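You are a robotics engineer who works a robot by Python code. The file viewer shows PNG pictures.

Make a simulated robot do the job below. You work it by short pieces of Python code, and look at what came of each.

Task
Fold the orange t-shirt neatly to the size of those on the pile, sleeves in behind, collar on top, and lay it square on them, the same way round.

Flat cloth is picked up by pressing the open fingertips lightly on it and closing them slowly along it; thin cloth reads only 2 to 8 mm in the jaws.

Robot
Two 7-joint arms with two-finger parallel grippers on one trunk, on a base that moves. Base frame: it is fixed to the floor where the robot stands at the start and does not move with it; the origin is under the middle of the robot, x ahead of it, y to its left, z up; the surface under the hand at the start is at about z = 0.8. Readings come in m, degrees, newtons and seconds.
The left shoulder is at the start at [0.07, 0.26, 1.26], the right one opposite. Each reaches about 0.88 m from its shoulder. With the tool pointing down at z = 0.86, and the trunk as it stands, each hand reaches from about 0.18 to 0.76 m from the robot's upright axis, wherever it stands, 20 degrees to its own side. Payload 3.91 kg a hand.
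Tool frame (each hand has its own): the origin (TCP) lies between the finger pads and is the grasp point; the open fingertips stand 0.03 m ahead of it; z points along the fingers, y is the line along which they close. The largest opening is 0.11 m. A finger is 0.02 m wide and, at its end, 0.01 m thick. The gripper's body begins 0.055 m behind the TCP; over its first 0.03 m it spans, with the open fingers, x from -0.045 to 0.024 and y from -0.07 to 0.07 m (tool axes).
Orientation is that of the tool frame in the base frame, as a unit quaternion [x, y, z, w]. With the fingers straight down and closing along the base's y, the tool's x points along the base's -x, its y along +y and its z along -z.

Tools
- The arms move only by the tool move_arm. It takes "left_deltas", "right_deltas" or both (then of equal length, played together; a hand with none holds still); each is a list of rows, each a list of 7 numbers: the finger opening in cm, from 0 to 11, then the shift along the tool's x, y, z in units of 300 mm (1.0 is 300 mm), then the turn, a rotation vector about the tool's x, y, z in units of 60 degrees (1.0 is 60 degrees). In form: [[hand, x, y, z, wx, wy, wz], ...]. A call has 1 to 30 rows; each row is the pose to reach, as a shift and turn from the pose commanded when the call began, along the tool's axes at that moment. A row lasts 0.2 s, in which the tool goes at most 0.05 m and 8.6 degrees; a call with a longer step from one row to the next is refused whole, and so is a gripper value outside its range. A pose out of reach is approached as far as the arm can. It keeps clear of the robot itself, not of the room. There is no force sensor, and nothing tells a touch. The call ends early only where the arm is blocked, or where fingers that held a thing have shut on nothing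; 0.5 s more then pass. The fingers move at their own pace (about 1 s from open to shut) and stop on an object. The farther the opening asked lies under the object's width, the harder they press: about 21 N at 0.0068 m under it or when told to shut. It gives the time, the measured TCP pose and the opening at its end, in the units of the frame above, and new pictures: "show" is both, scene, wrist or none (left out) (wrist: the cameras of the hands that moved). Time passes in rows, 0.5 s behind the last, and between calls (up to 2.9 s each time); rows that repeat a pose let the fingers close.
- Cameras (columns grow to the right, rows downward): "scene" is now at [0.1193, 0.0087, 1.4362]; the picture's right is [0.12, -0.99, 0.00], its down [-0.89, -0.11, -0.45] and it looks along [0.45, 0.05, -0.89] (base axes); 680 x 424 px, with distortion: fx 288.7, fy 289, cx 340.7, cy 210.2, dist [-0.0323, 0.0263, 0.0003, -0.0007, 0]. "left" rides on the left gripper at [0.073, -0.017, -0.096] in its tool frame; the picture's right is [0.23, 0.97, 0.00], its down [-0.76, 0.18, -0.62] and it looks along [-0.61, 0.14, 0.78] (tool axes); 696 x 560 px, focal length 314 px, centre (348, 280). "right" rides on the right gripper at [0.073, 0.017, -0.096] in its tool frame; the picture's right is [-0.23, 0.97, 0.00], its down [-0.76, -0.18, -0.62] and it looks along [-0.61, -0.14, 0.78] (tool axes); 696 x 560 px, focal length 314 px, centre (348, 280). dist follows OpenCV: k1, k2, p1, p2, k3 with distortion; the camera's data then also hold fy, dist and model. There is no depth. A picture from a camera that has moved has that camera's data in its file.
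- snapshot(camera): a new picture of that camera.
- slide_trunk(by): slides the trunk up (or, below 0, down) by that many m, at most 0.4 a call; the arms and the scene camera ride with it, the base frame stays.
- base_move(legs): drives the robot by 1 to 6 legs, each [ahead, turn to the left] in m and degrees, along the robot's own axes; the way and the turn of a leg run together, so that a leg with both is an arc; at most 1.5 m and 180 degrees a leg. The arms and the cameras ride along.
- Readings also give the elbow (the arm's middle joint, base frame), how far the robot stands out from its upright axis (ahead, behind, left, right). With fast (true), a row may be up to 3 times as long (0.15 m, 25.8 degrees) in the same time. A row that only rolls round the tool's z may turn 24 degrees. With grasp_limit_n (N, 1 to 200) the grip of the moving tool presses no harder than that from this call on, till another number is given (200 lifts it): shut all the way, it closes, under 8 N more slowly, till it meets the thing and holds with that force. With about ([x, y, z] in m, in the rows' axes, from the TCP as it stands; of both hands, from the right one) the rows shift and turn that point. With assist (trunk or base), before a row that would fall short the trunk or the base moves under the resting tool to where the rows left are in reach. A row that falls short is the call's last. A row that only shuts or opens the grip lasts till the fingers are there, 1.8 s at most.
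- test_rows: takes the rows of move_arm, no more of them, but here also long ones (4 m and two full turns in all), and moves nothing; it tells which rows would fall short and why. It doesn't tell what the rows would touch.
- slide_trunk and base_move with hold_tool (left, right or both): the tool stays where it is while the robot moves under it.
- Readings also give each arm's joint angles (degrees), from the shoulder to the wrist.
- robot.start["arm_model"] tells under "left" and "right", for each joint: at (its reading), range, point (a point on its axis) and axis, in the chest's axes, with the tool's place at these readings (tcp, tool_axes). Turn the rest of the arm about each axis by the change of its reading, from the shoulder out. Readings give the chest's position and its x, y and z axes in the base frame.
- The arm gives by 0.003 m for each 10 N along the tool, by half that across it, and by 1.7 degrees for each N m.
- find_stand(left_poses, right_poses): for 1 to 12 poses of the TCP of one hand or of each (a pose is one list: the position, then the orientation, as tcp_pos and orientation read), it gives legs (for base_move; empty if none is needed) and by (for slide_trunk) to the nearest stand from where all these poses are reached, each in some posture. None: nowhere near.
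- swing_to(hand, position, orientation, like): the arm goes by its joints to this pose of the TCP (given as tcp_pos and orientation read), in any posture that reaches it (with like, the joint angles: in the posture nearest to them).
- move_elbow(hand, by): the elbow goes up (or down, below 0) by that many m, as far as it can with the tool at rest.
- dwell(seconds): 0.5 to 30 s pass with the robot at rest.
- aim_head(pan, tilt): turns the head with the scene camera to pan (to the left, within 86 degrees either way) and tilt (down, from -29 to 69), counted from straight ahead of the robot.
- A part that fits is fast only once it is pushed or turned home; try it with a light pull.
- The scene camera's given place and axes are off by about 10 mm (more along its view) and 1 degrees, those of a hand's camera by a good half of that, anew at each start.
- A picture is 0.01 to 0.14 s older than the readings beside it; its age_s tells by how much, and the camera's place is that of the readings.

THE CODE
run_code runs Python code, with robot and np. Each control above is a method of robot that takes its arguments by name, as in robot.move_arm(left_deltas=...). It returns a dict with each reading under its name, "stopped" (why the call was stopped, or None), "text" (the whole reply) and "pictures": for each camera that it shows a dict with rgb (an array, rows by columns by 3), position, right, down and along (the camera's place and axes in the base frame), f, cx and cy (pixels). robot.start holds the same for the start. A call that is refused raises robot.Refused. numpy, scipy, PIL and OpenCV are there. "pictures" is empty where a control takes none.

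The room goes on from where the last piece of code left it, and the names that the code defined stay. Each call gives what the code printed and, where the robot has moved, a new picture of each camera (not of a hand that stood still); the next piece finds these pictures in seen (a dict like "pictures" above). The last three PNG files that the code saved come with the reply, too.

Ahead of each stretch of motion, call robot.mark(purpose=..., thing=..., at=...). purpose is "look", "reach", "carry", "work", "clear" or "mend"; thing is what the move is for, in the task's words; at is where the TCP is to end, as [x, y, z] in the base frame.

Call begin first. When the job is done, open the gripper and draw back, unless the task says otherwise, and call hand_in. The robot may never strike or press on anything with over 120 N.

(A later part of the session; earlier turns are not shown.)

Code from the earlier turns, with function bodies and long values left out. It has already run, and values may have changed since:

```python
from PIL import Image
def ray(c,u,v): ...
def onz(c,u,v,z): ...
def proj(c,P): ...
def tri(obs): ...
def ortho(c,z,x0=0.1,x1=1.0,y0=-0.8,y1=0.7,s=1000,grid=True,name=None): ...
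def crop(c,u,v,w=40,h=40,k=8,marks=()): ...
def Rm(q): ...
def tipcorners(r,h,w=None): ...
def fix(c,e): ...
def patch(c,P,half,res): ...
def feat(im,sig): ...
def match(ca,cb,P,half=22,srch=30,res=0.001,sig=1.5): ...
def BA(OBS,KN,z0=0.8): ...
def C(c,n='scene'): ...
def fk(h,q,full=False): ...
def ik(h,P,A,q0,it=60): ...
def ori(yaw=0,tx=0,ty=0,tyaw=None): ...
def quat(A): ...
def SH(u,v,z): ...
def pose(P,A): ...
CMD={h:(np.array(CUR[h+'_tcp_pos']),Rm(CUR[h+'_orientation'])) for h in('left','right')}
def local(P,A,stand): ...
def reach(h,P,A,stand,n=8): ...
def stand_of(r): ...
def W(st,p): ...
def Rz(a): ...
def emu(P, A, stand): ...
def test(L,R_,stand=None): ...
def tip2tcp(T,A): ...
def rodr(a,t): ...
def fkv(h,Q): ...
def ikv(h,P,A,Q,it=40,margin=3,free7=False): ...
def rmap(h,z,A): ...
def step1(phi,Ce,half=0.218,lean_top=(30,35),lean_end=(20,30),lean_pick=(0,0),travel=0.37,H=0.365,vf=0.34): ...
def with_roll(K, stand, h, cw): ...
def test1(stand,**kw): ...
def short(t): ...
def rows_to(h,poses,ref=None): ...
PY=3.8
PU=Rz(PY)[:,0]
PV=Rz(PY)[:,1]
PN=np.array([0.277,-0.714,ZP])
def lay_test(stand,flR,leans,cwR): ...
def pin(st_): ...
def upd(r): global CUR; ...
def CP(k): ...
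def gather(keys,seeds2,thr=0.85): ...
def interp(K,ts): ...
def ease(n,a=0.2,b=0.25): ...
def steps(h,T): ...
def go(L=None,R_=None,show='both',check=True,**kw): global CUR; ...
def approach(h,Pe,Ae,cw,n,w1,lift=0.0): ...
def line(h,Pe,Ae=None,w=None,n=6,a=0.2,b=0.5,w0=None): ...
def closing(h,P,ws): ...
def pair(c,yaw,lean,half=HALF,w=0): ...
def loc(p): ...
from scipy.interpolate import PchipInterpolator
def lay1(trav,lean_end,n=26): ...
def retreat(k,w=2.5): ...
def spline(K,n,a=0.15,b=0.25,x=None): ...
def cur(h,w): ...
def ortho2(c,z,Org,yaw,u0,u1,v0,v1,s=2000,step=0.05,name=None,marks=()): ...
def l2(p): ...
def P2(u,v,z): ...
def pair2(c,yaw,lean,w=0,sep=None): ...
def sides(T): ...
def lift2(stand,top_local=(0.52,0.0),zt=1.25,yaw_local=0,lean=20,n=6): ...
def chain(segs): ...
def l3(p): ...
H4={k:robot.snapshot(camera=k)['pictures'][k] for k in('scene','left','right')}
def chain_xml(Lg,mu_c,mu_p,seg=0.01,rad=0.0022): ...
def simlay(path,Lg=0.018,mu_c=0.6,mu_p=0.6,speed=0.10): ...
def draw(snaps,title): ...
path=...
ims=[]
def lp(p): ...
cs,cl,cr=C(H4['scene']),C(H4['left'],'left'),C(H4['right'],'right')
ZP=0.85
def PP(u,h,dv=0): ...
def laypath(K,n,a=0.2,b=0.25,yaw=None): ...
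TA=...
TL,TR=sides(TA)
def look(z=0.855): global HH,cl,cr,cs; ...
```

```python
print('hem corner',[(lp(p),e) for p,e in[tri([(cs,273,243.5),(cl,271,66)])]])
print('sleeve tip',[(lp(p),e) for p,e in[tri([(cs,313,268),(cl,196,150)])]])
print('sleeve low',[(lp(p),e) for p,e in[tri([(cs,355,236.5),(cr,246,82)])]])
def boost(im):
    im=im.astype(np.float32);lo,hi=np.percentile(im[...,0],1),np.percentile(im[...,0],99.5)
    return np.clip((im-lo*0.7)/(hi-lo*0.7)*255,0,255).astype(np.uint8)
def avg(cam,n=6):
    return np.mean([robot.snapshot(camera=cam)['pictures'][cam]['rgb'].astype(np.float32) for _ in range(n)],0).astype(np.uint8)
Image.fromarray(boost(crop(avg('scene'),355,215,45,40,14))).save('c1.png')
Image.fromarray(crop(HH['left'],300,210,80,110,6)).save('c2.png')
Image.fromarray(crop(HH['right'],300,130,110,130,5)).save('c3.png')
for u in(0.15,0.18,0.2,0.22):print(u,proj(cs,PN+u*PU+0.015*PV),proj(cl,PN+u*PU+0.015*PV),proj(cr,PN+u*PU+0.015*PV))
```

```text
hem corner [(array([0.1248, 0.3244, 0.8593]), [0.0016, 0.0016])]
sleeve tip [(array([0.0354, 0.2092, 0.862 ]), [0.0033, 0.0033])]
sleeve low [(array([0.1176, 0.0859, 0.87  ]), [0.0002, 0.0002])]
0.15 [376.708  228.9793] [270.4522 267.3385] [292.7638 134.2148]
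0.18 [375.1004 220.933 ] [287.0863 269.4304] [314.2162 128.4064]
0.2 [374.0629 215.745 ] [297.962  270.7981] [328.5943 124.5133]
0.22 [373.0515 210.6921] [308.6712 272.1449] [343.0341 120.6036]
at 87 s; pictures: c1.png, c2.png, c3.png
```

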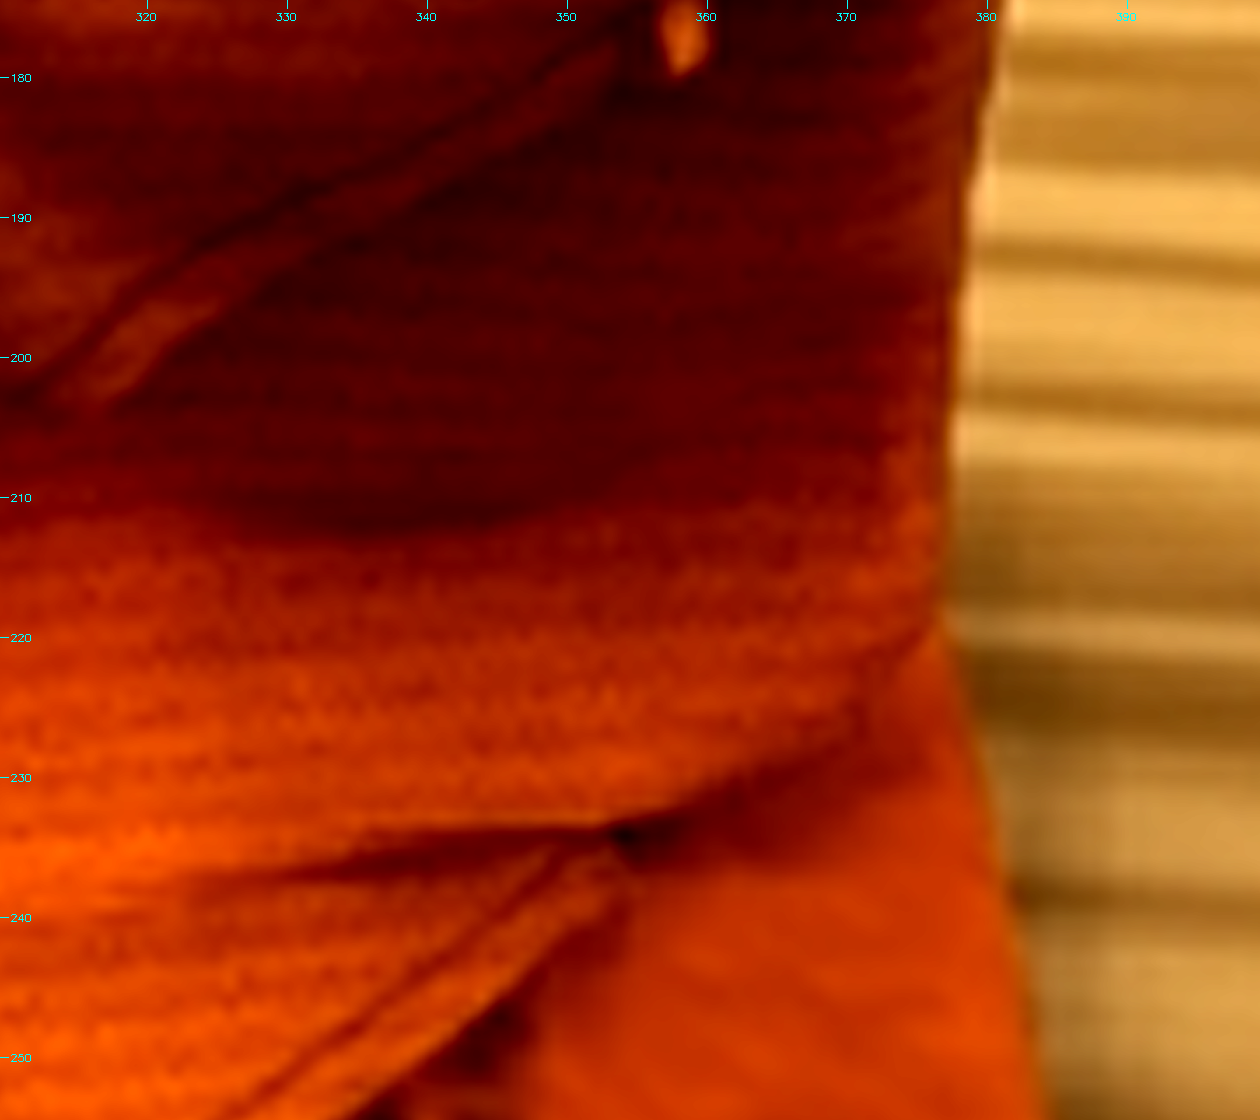

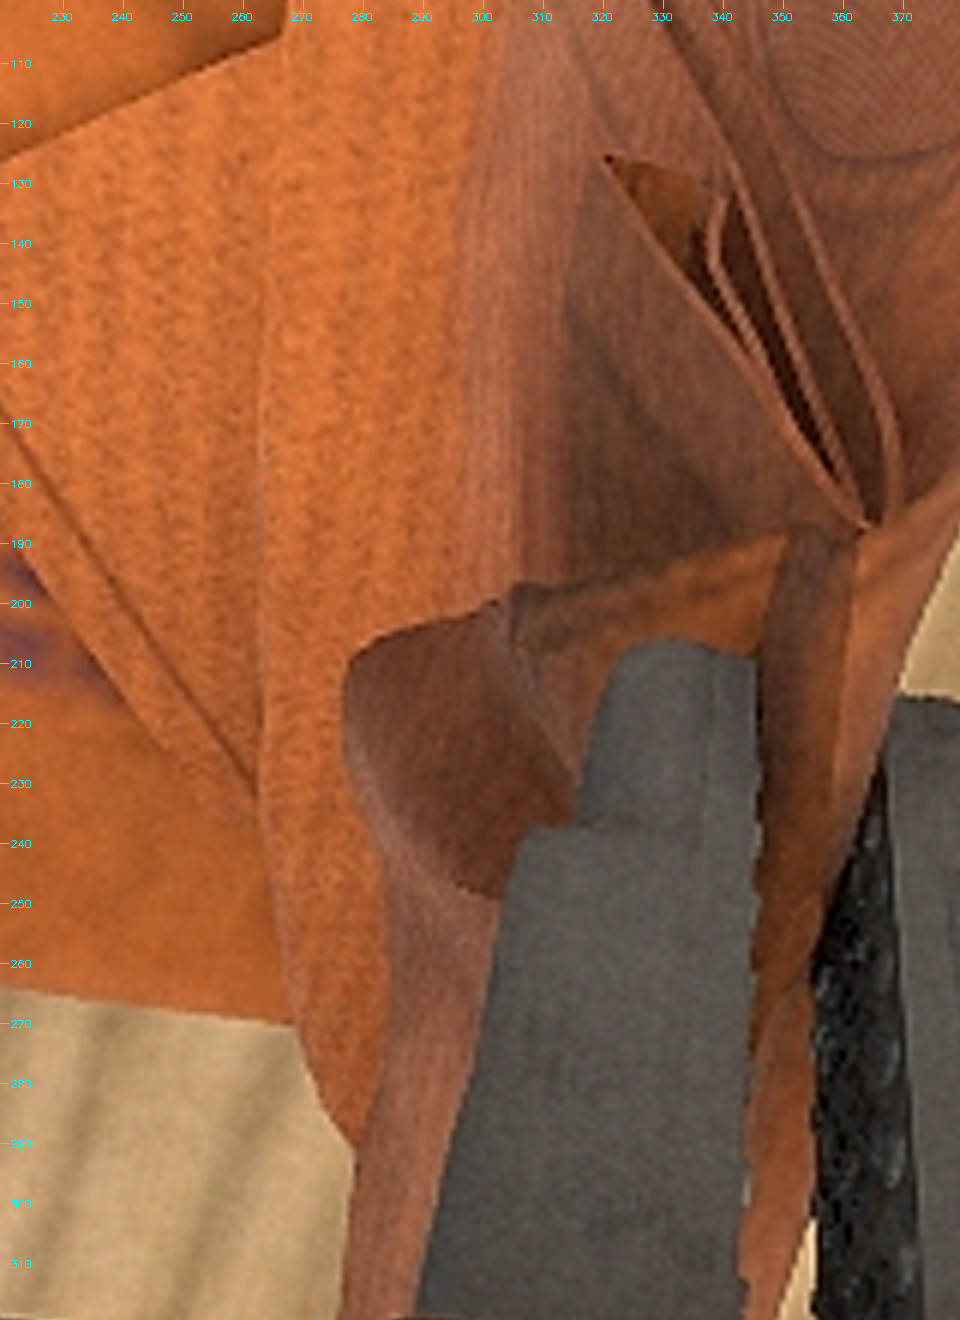

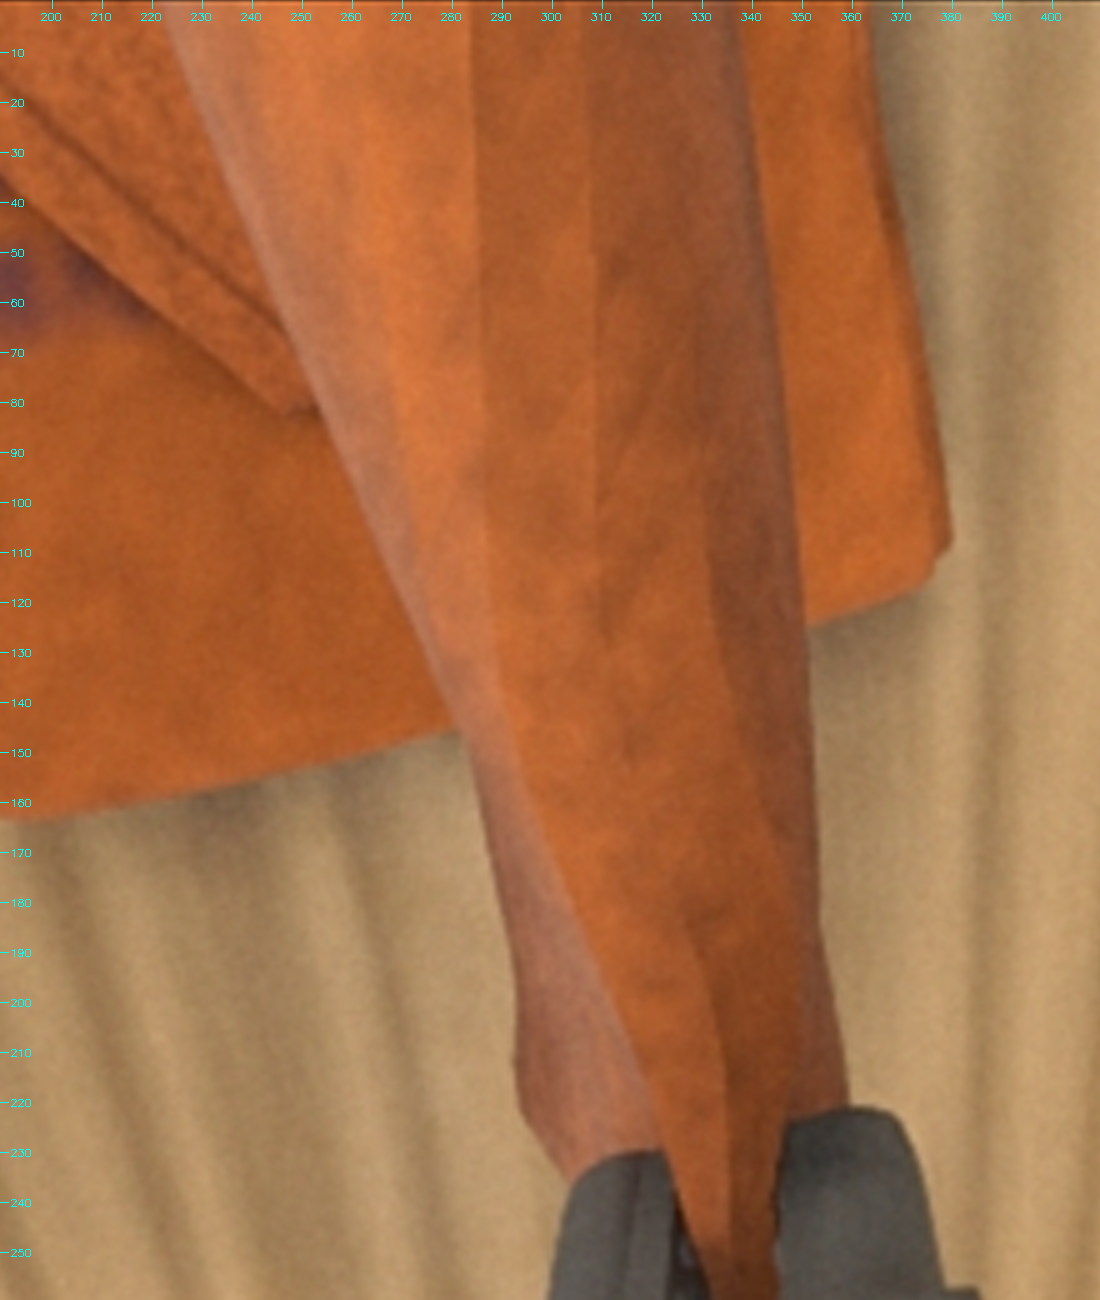

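```python
for a,b in(((371,225),(273,285)),((365,229),(267,262)),((354,233),(263,232))):
    p,e=tri([(cs,*a),(cl,*b)]);print(lp(p),e)
TB=laypath([(0.19,0.345,6),(0.24,0.318,10),(0.28,0.285,16)],9,0.3,0.4)
r=go(*sides(TB))
look()
```

```text
[0.1496 0.0281 0.8959] [0.0146, 0.0146]
[0.1411 0.0506 0.8761] [0.0051, 0.0051]
[0.1341 0.0891 0.859 ] [0.0034, 0.0034]
left tcp [0.5277, -0.3893, 1.1642] err mm [-0.  -0.6  0.4] deg 0.1 w 0.0073 q [106.0, 3.4, -127.3, 55.4, -57.9, 20.2, 58.0]
right tcp [0.5459, -0.662, 1.164] err mm [0.  0.1 0.2] deg 0.5 w 0.007 q [105.4, 1.6, -126.8, 53.2, -58.4, 20.8, -122.7]
t 89.3 stopped: None chest [-0.1835, -0.5782, 1.3798]
at 90 s; pictures: scene, right, left, o1.png, c1.png
```

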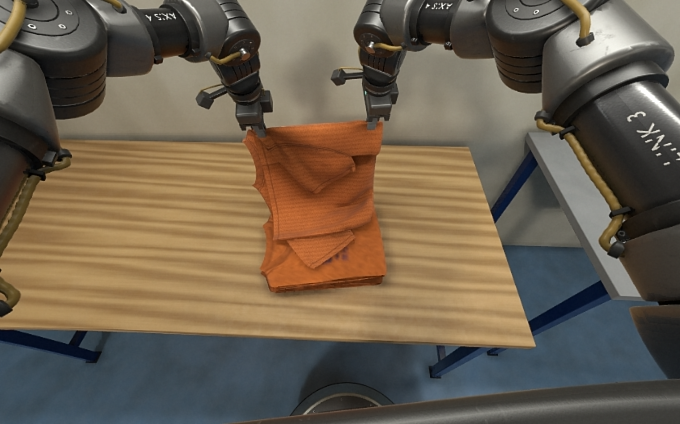

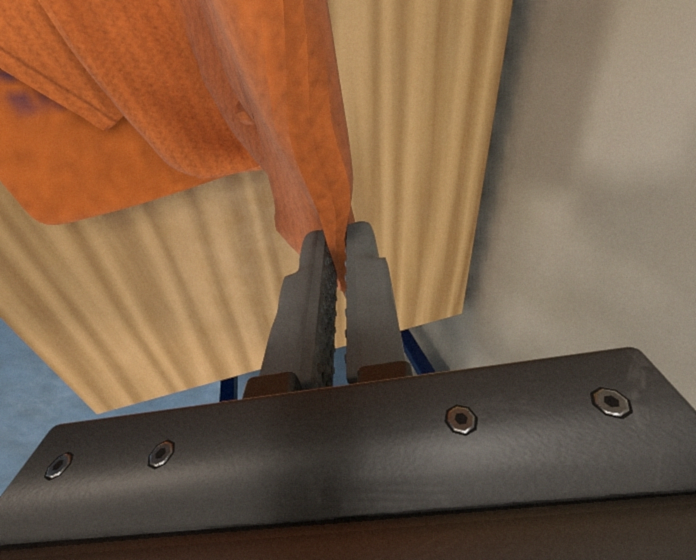

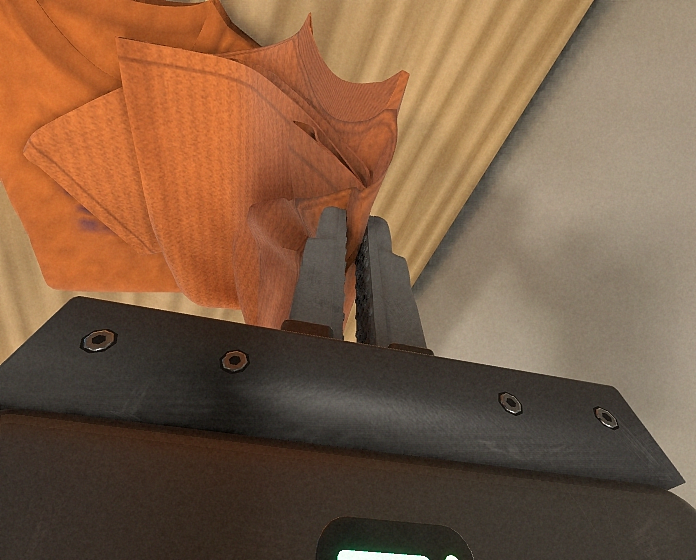

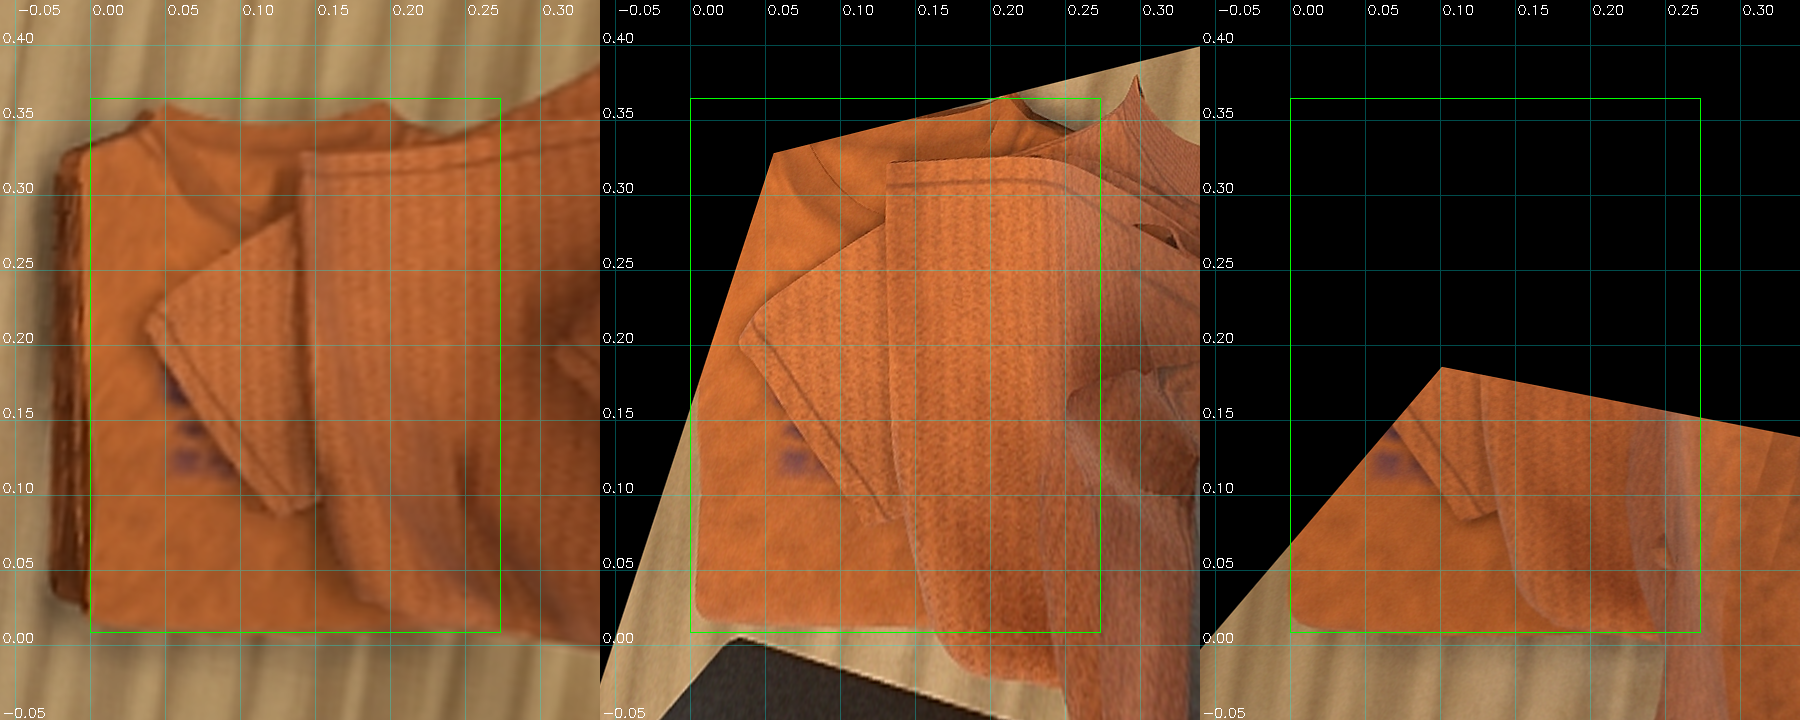

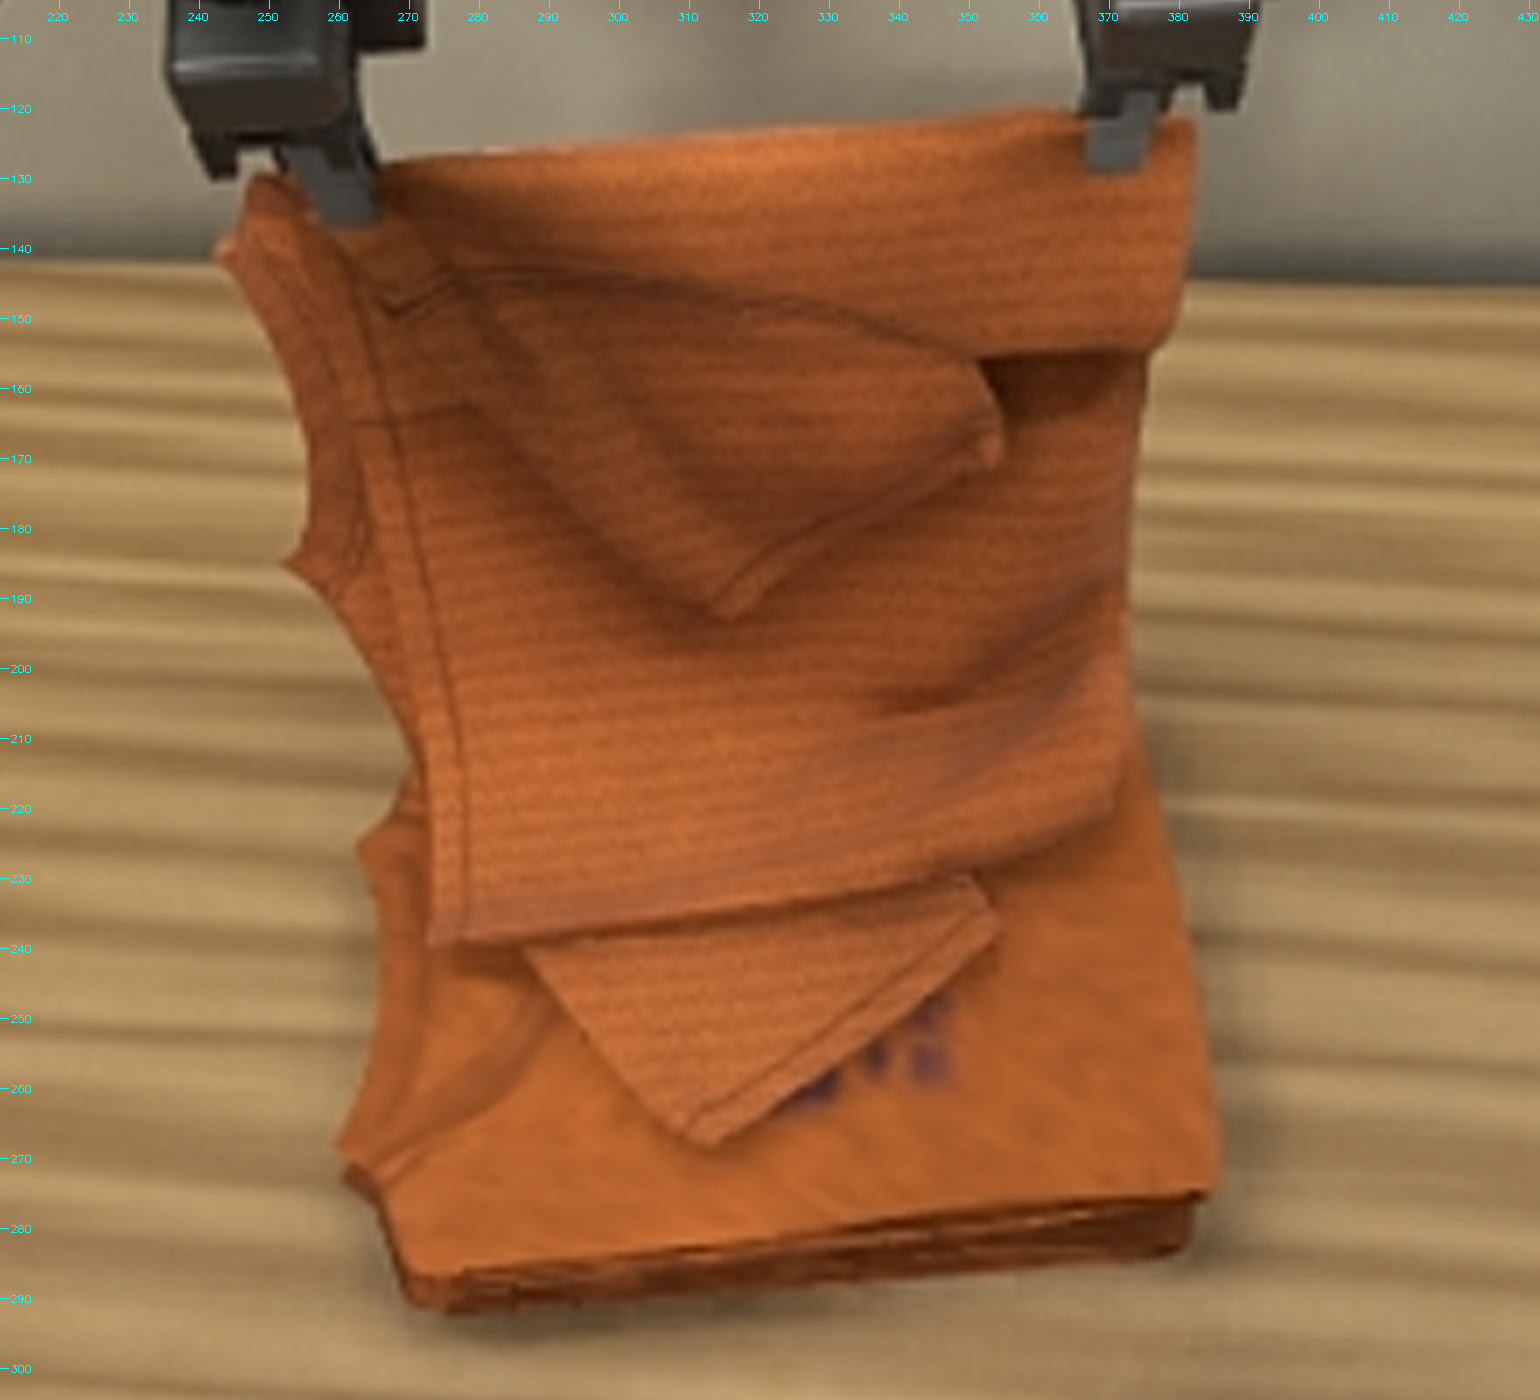

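```python
TC=laypath([(0.28,0.285,16),(0.272,0.252,22),(0.252,0.229,28),(0.21,0.203,33),(0.135,0.125,38)],18,0.2,0.2)
print(steps('left',sides(TC)[0]))
r=go(*sides(TC))
look()
```

```text
[0.017 3.219]
left tcp [0.3733, -0.3992, 0.9991] err mm [ 0.4 -0.2  0.5] deg 0.3 w 0.007 q [89.1, 16.5, -123.7, 105.2, -53.7, -46.9, 84.9]
right tcp [0.3916, -0.672, 0.9992] err mm [0.6 0.4 0.6] deg 0.2 w 0.0068 q [90.2, 13.1, -125.8, 104.2, -53.7, -46.1, -92.6]
t 94.8 stopped: None chest [-0.1835, -0.5782, 1.3783]
at 95 s; pictures: scene, right, left, o1.png, c1.png
```

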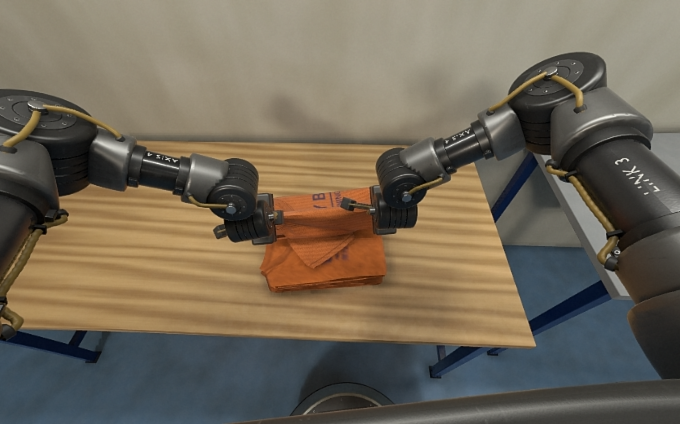

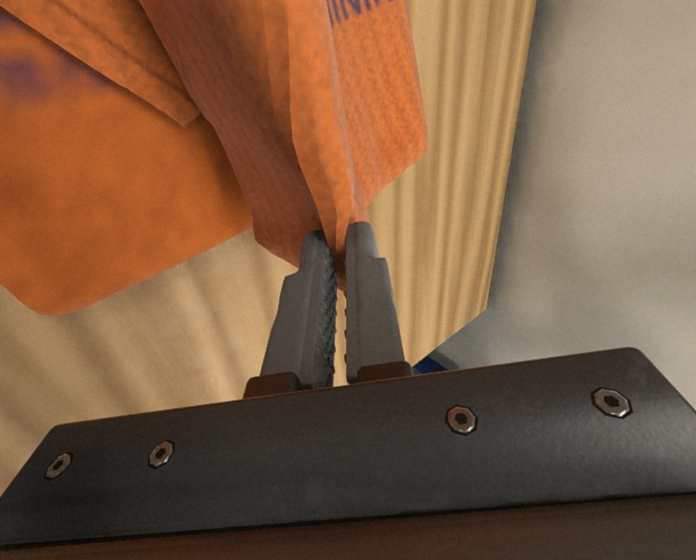

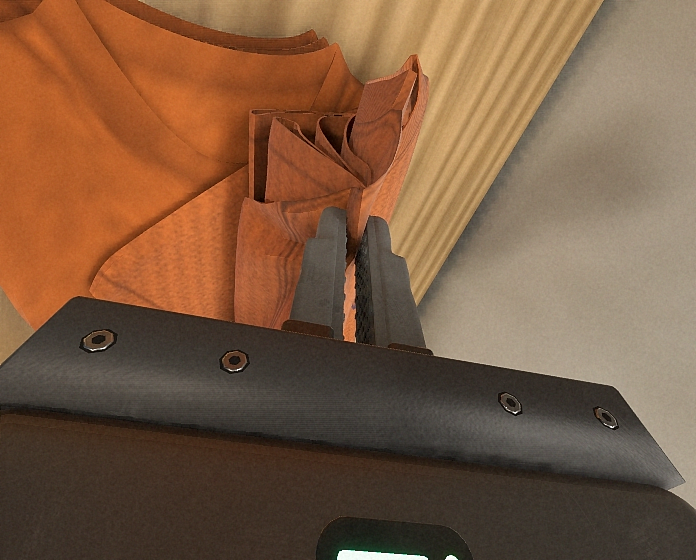

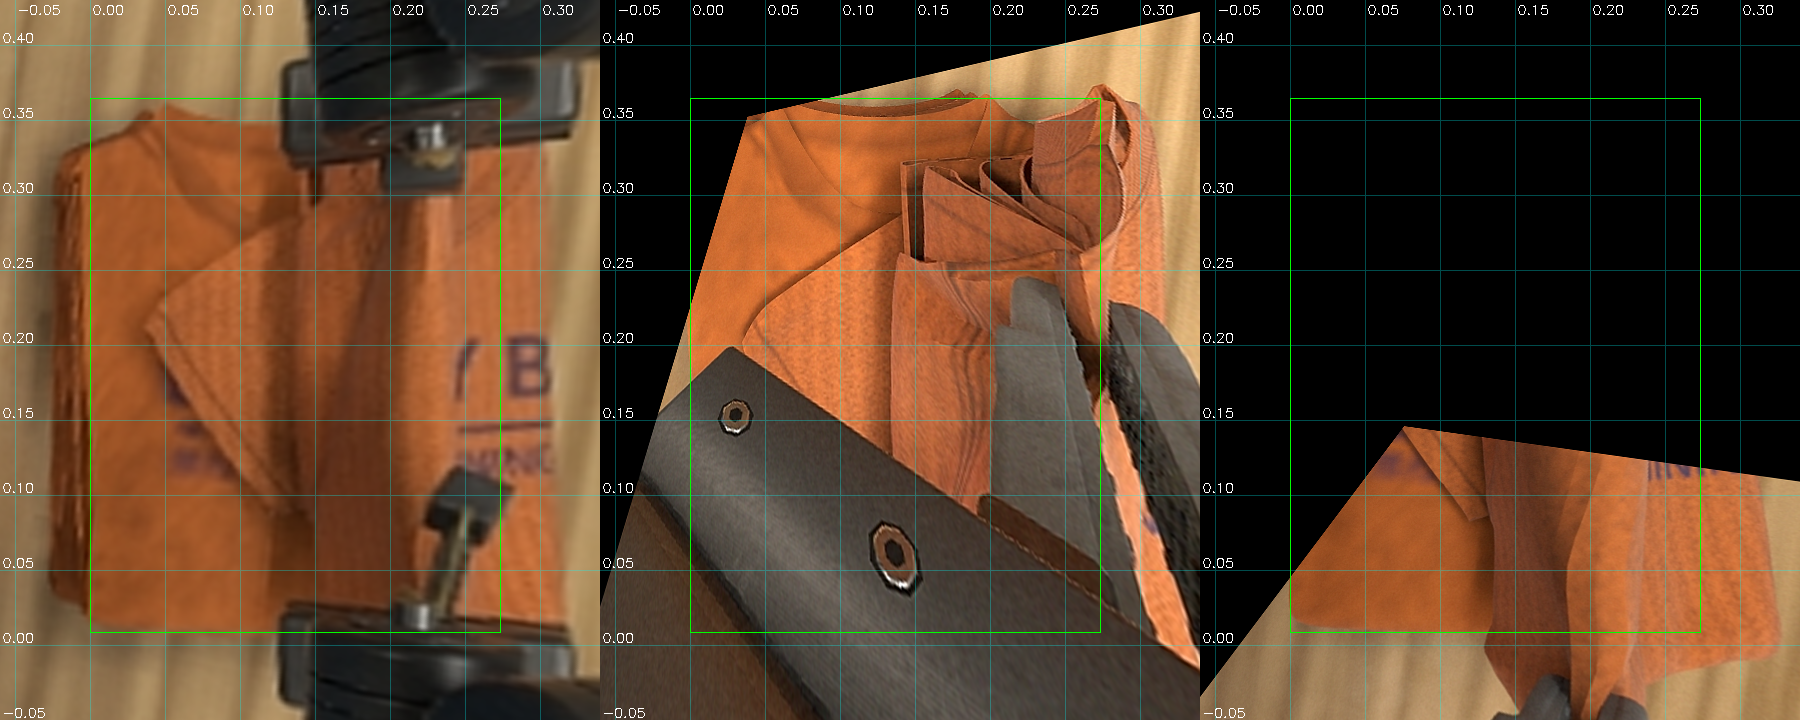

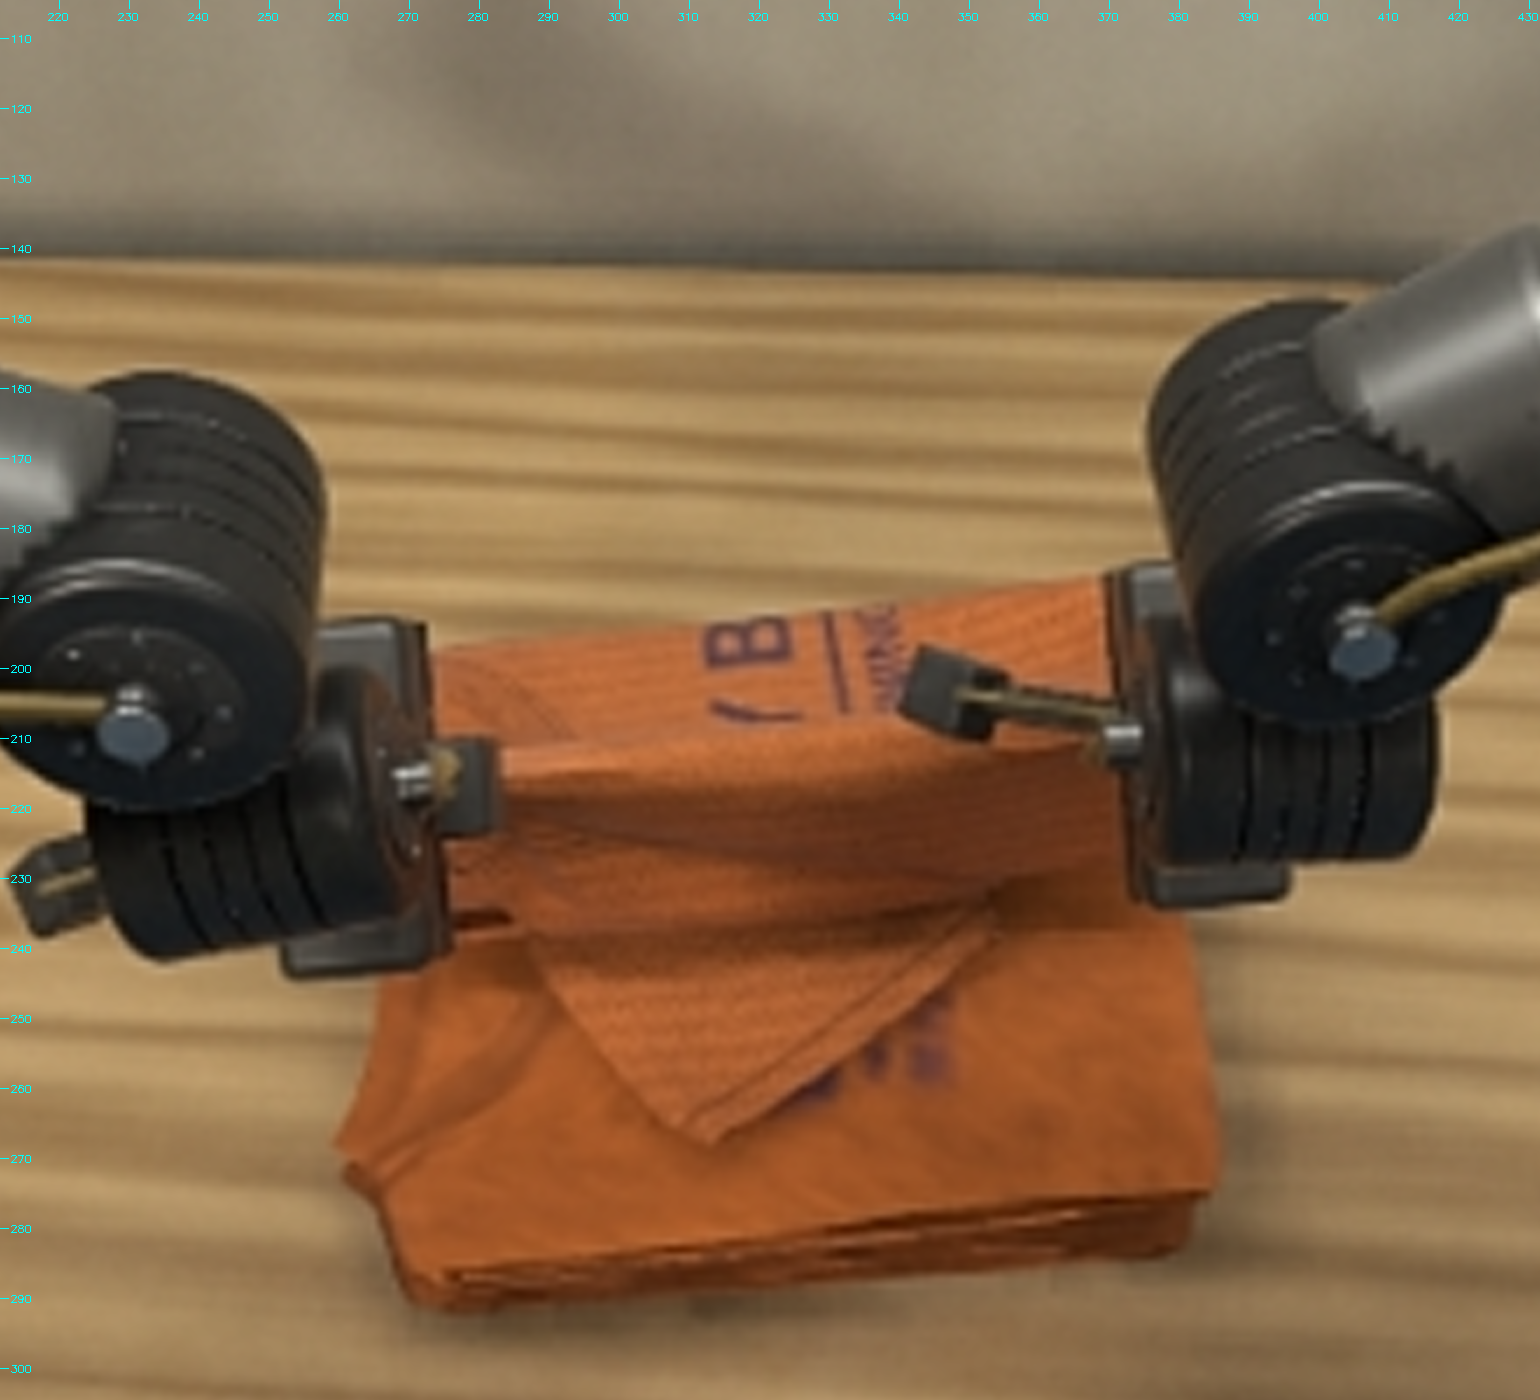

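```python
TD=laypath([(0.135,0.125,38),(0.115,0.092,41),(0.085,0.068,43),(0.05,0.045,44),(0.021,0.027,45)],12,0.2,0.35)
t=test(*sides(TD+[[(3,k[1]-0.05*k[2][:,2],k[2]) for k in TD[-1]]]));print(short(t))
if 'every row' not in t:
    TD=laypath([(0.135,0.125,38),(0.115,0.092,40),(0.085,0.068,40),(0.05,0.045,40),(0.021,0.027,40)],12,0.2,0.35)
r=go(*sides(TD))
look(0.865)
```

```text
every row is in reach
left tcp [0.2568, -0.4073, 0.8983] err mm [ 0.4 -0.6  0.1] deg 0.2 w 0.007 q [65.9, 15.9, -122.3, 109.0, -61.2, -78.9, 92.3]
right tcp [0.2751, -0.6802, 0.8982] err mm [ 0.6 -0.1 -0. ] deg 0.3 w 0.007 q [66.6, 12.2, -123.7, 107.5, -66.7, -78.1, -80.4]
t 98.3 stopped: None chest [-0.1835, -0.578, 1.3796]
at 98 s; pictures: scene, right, left, o1.png, c1.png
```

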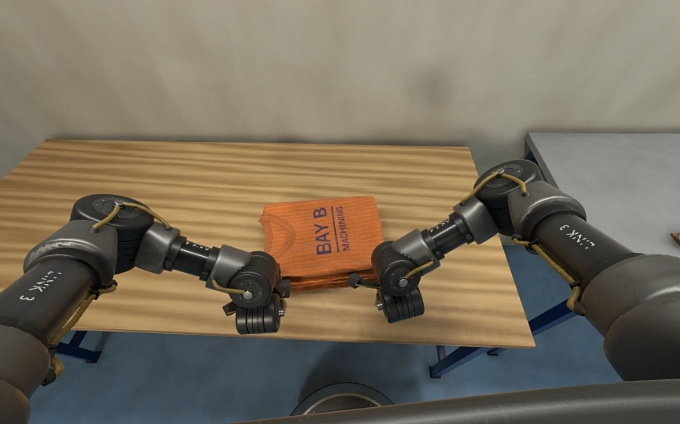

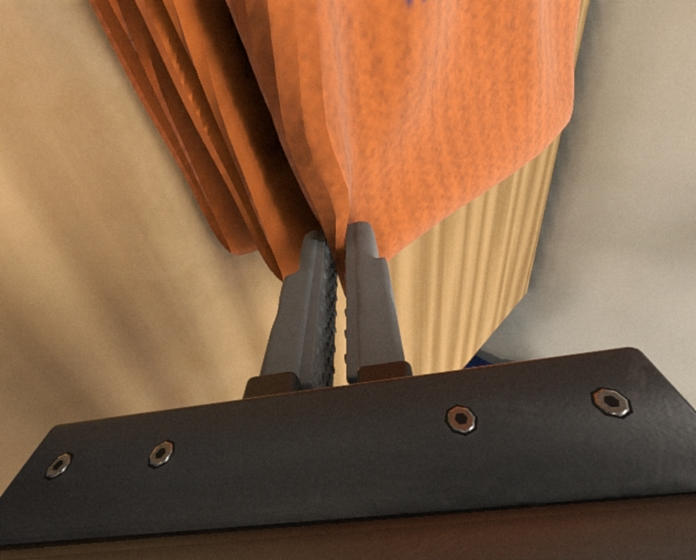

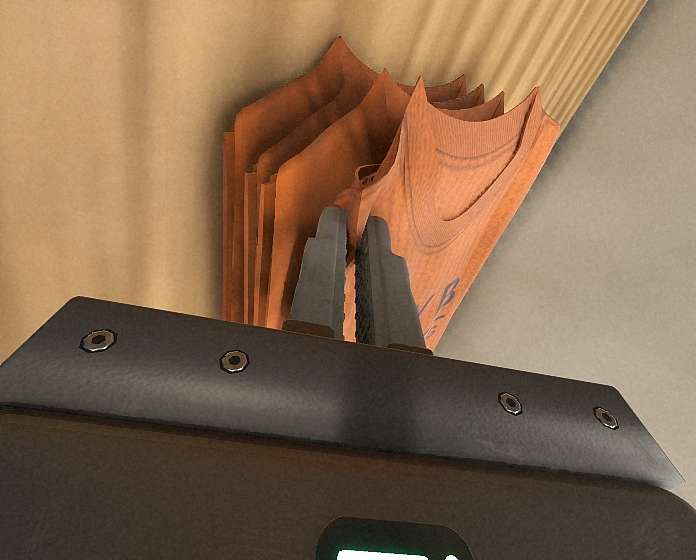

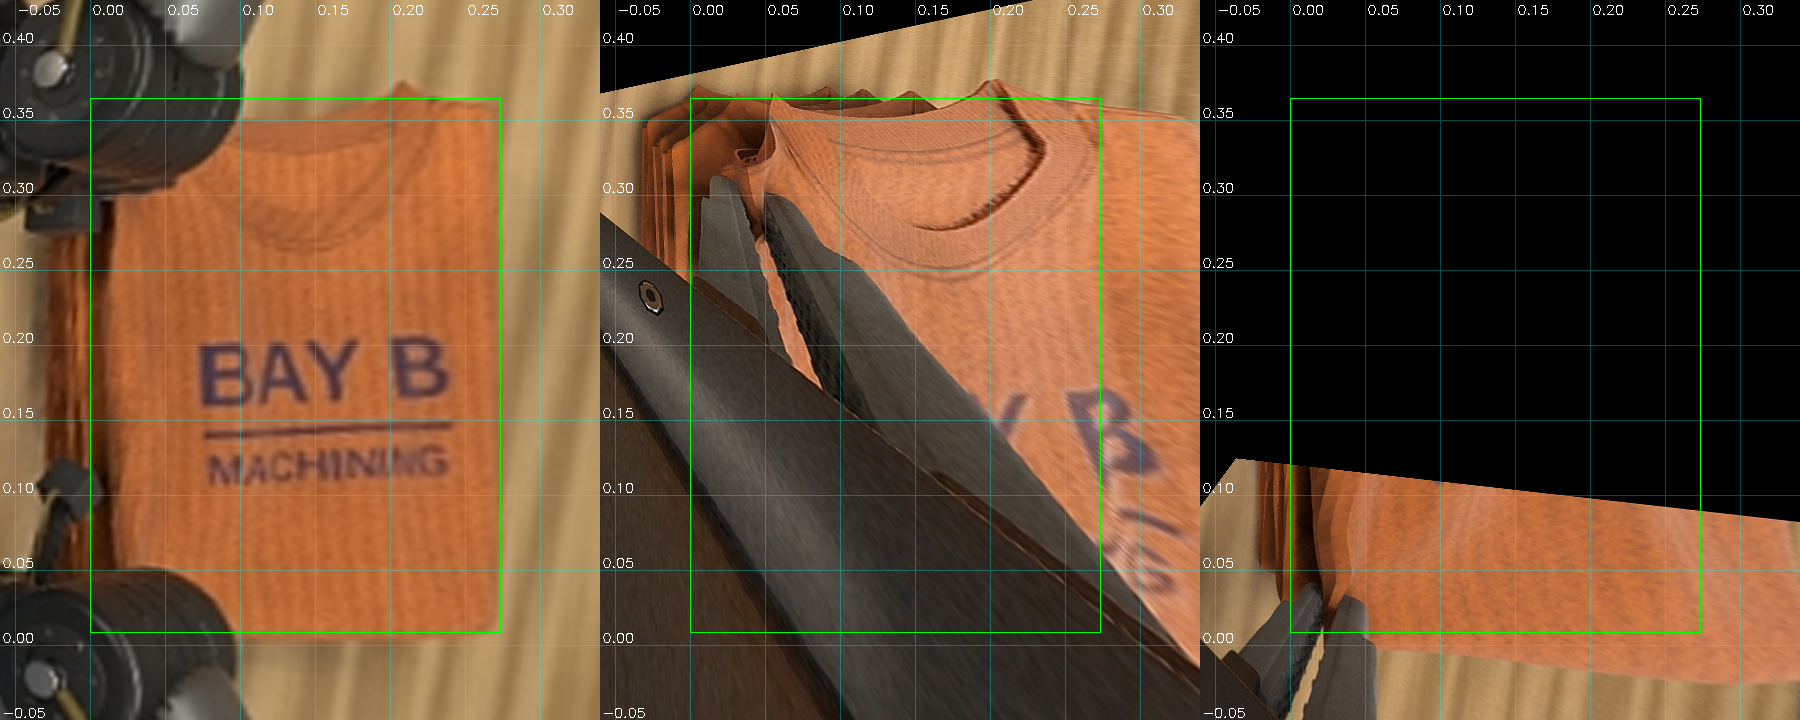

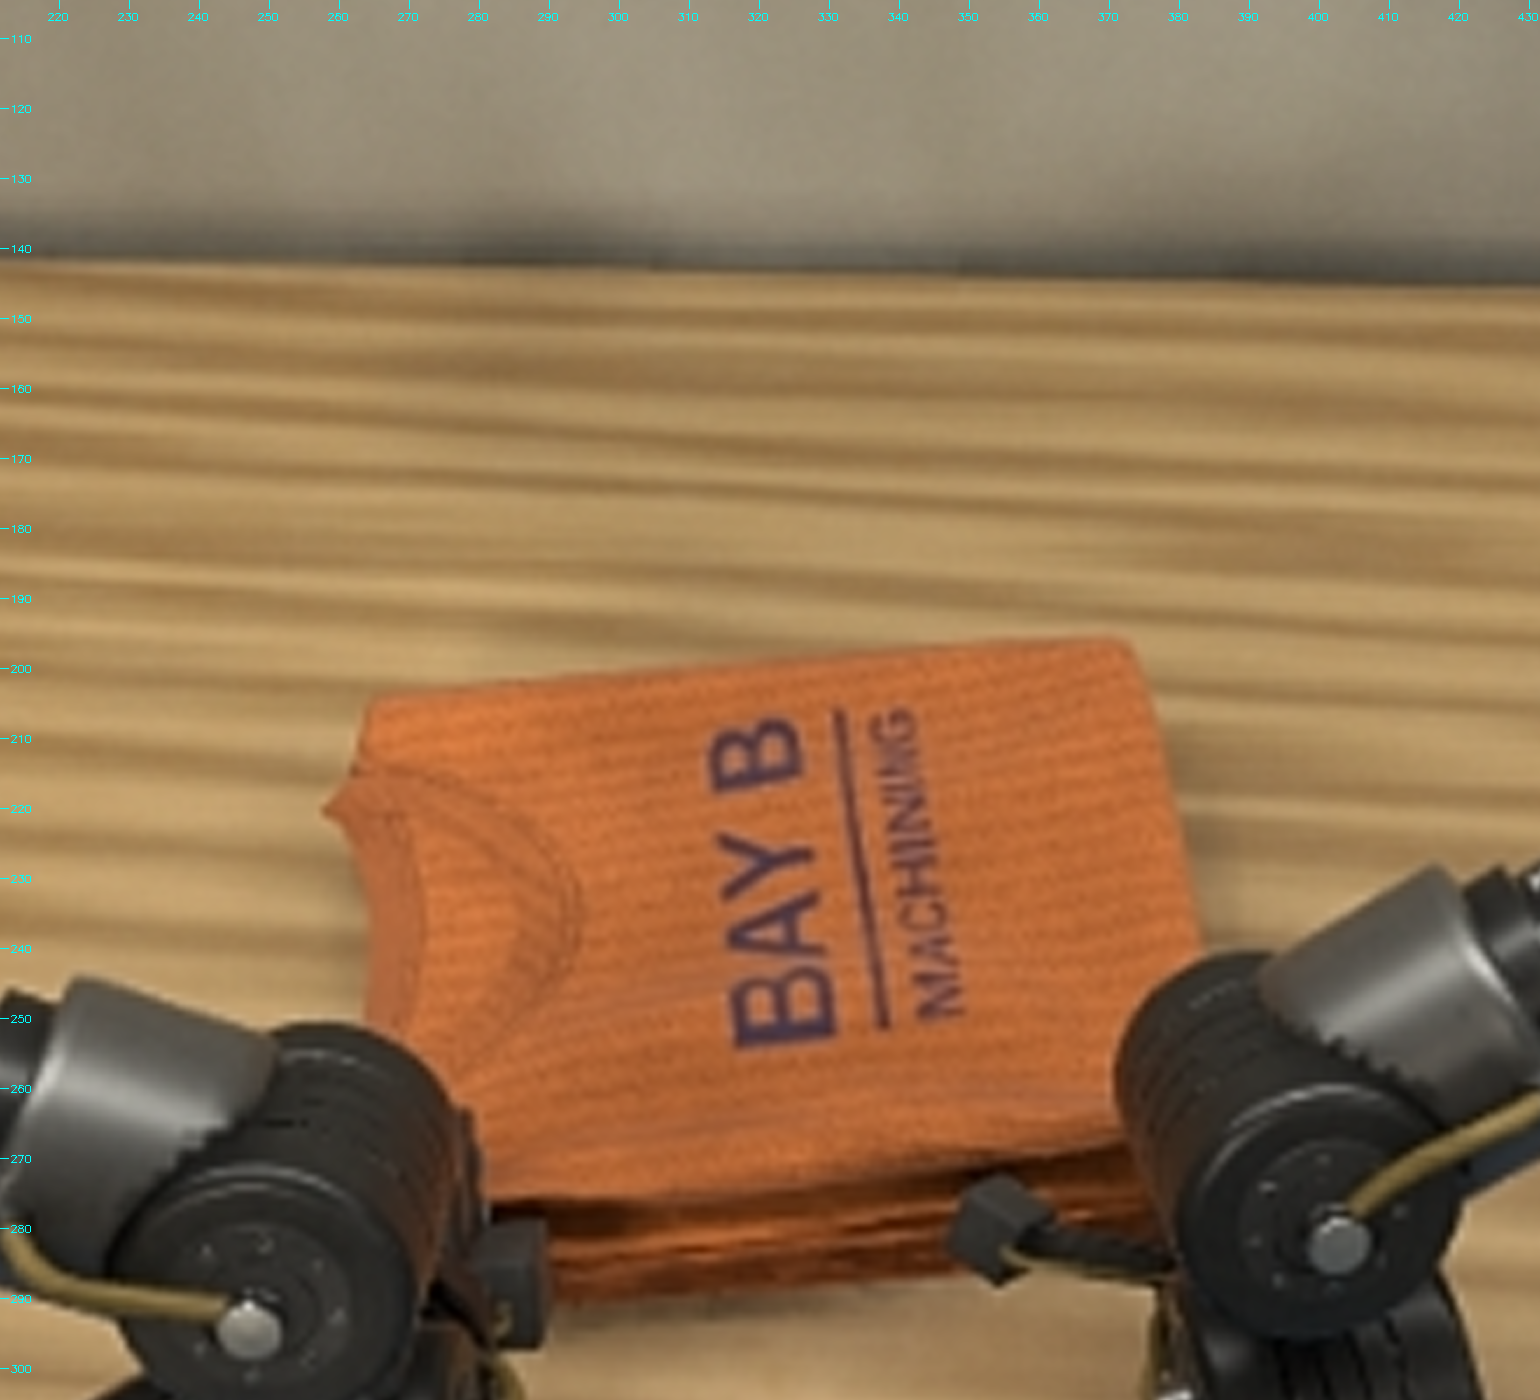

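```python
e0=pair2(PP(0.020,0.019),PY,45);e1=pair2(PP(0.020,0.021),PY,45,w=2.4)
out=[]
for i,(h,sg) in enumerate((('left',1),('right',-1))):
    k=e1[i];A=k[2]
    Kk=[k,(2.4,k[1]-0.025*A[:,2],A),(2.4,k[1]-0.05*A[:,2],A),(5,k[1]-0.05*PU+sg*0.035*PV+[0,0,0.10],ori(PY-90,30,0,PY)),(8,k[1]-0.02*PU+sg*0.12*PV+[0,0,0.20],ori(PY-90,15,0,PY))]
    out.append([((0,(CMD[h][0]+e0[i][1])/2,A)),e0[i],(2.4,e0[i][1],A)]+spline(Kk,18,0.45,0.2))
TL,TR=out
print(steps('left',TL),steps('right',TR))
robot.mark(purpose='clear',thing='the orange t-shirt',at=[float(v) for v in TL[-1][1]])
r=go(TL,TR)
if r: look(0.868)
```

```text
[0.022 3.499] [0.022 3.499]
NOT RUN: left hand would fall short: row 17, 18, 19, 20, 21 (row 17: joint 6 at its end (1 is at the shoulder); short by 0.019 m and 2.0 degrees; another posture of the arm reaches the last pose; with assist the robot looks for a place from which the rows are in reach)
right hand would fall short: row 11, 12, 13, 14, 15, 16, 17, 18, 19, 20, 21 (row 11: joint 7 at its end (1 is at the shoulder); short by 0.003 m and 1.0 degrees; another posture of the arm reaches the last pose; with assist the robot looks for a place from which the rows are in reach)
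at 98 s; pictures: scene
```

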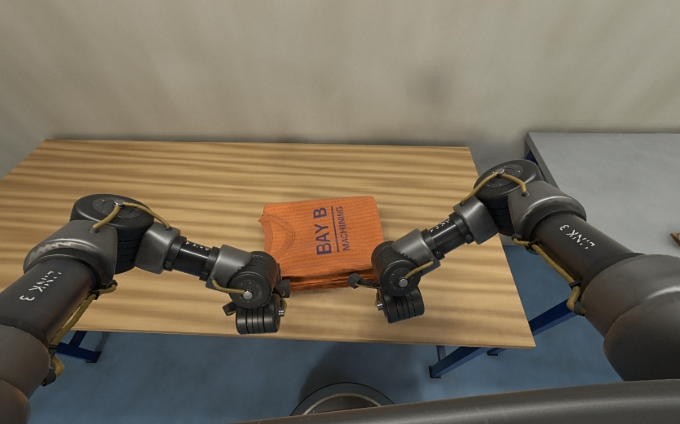

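```python
def rel(l1,l2,l3):
    out=[]
    for i,(h,sg) in enumerate((('left',1),('right',-1))):
        tip=e1[i][1]+0.03*e1[i][2][:,2]
        def kk(w,du,dv,dz,ln):
            A=ori(PY-90,ln,0,PY);return (w,tip2tcp(tip+du*PU+sg*dv*PV+[0,0,dz],A),A)
        Kk=[kk(2.4,0,0,0,45),kk(2.4,-0.019,0,0.016,l1),kk(2.4,-0.036,0,0.035,l2),kk(5,-0.045,0.03,0.10,l3),kk(8,-0.01,0.13,0.20,5)]
        out.append([((0,(CMD[h][0]+e0[i][1])/2,e0[i][2])),e0[i],(2.4,e0[i][1],e0[i][2])]+spline(Kk,18,0.45,0.2))
    return out
for ls in((43,38,20),(41,34,15),(39,30,12)):
    TL,TR=rel(*ls);t=test(TL,TR);print(ls,steps('left',TL),short(t))
    if 'every row' in t:break
r=go(TL,TR)
if r: look(0.868)
```

```text
(43, 38, 20) [0.027 4.389] left hand would fall short: row 15, 16, 17, 18, 19, 20, 21 (row 15: joint 6 at its end ; short by 0.023 m and 3.0  || right hand would fall short: row 11, 12, 13, 14, 15, 16, 17, 18, 19, 20, 21 (row 11: joint 5, 7 at its end ; short by 0.015 m and 4.0 
(41, 34, 15) [0.029 4.512] left hand would fall short: row 14, 15, 16, 17, 18, 19, 20, 21 (row 14: joint 6 at its end ; short by 0.007 m and 1.0  || right hand would fall short: row 11, 12, 13, 14, 15, 16, 17, 18, 19, 20, 21 (row 11: joint 5, 7 at its end ; short by 0.016 m and 4.0 
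(39, 30, 12) [0.031 4.388] left hand would fall short: row 14, 15, 16, 17, 18, 19, 20, 21 (row 14: joint 6 at its end ; short by 0.009 m and 2.0 
NOT RUN: left hand would fall short: row 14, 15, 16, 17, 18, 19, 20, 21 (row 14: joint 6 at its end (1 is at the shoulder); short by 0.009 m and 2.0 degrees; another posture of the arm reaches the last pose; with assist the robot looks for a place from which the rows are in reach)
at 98 s; pictures: scene
```

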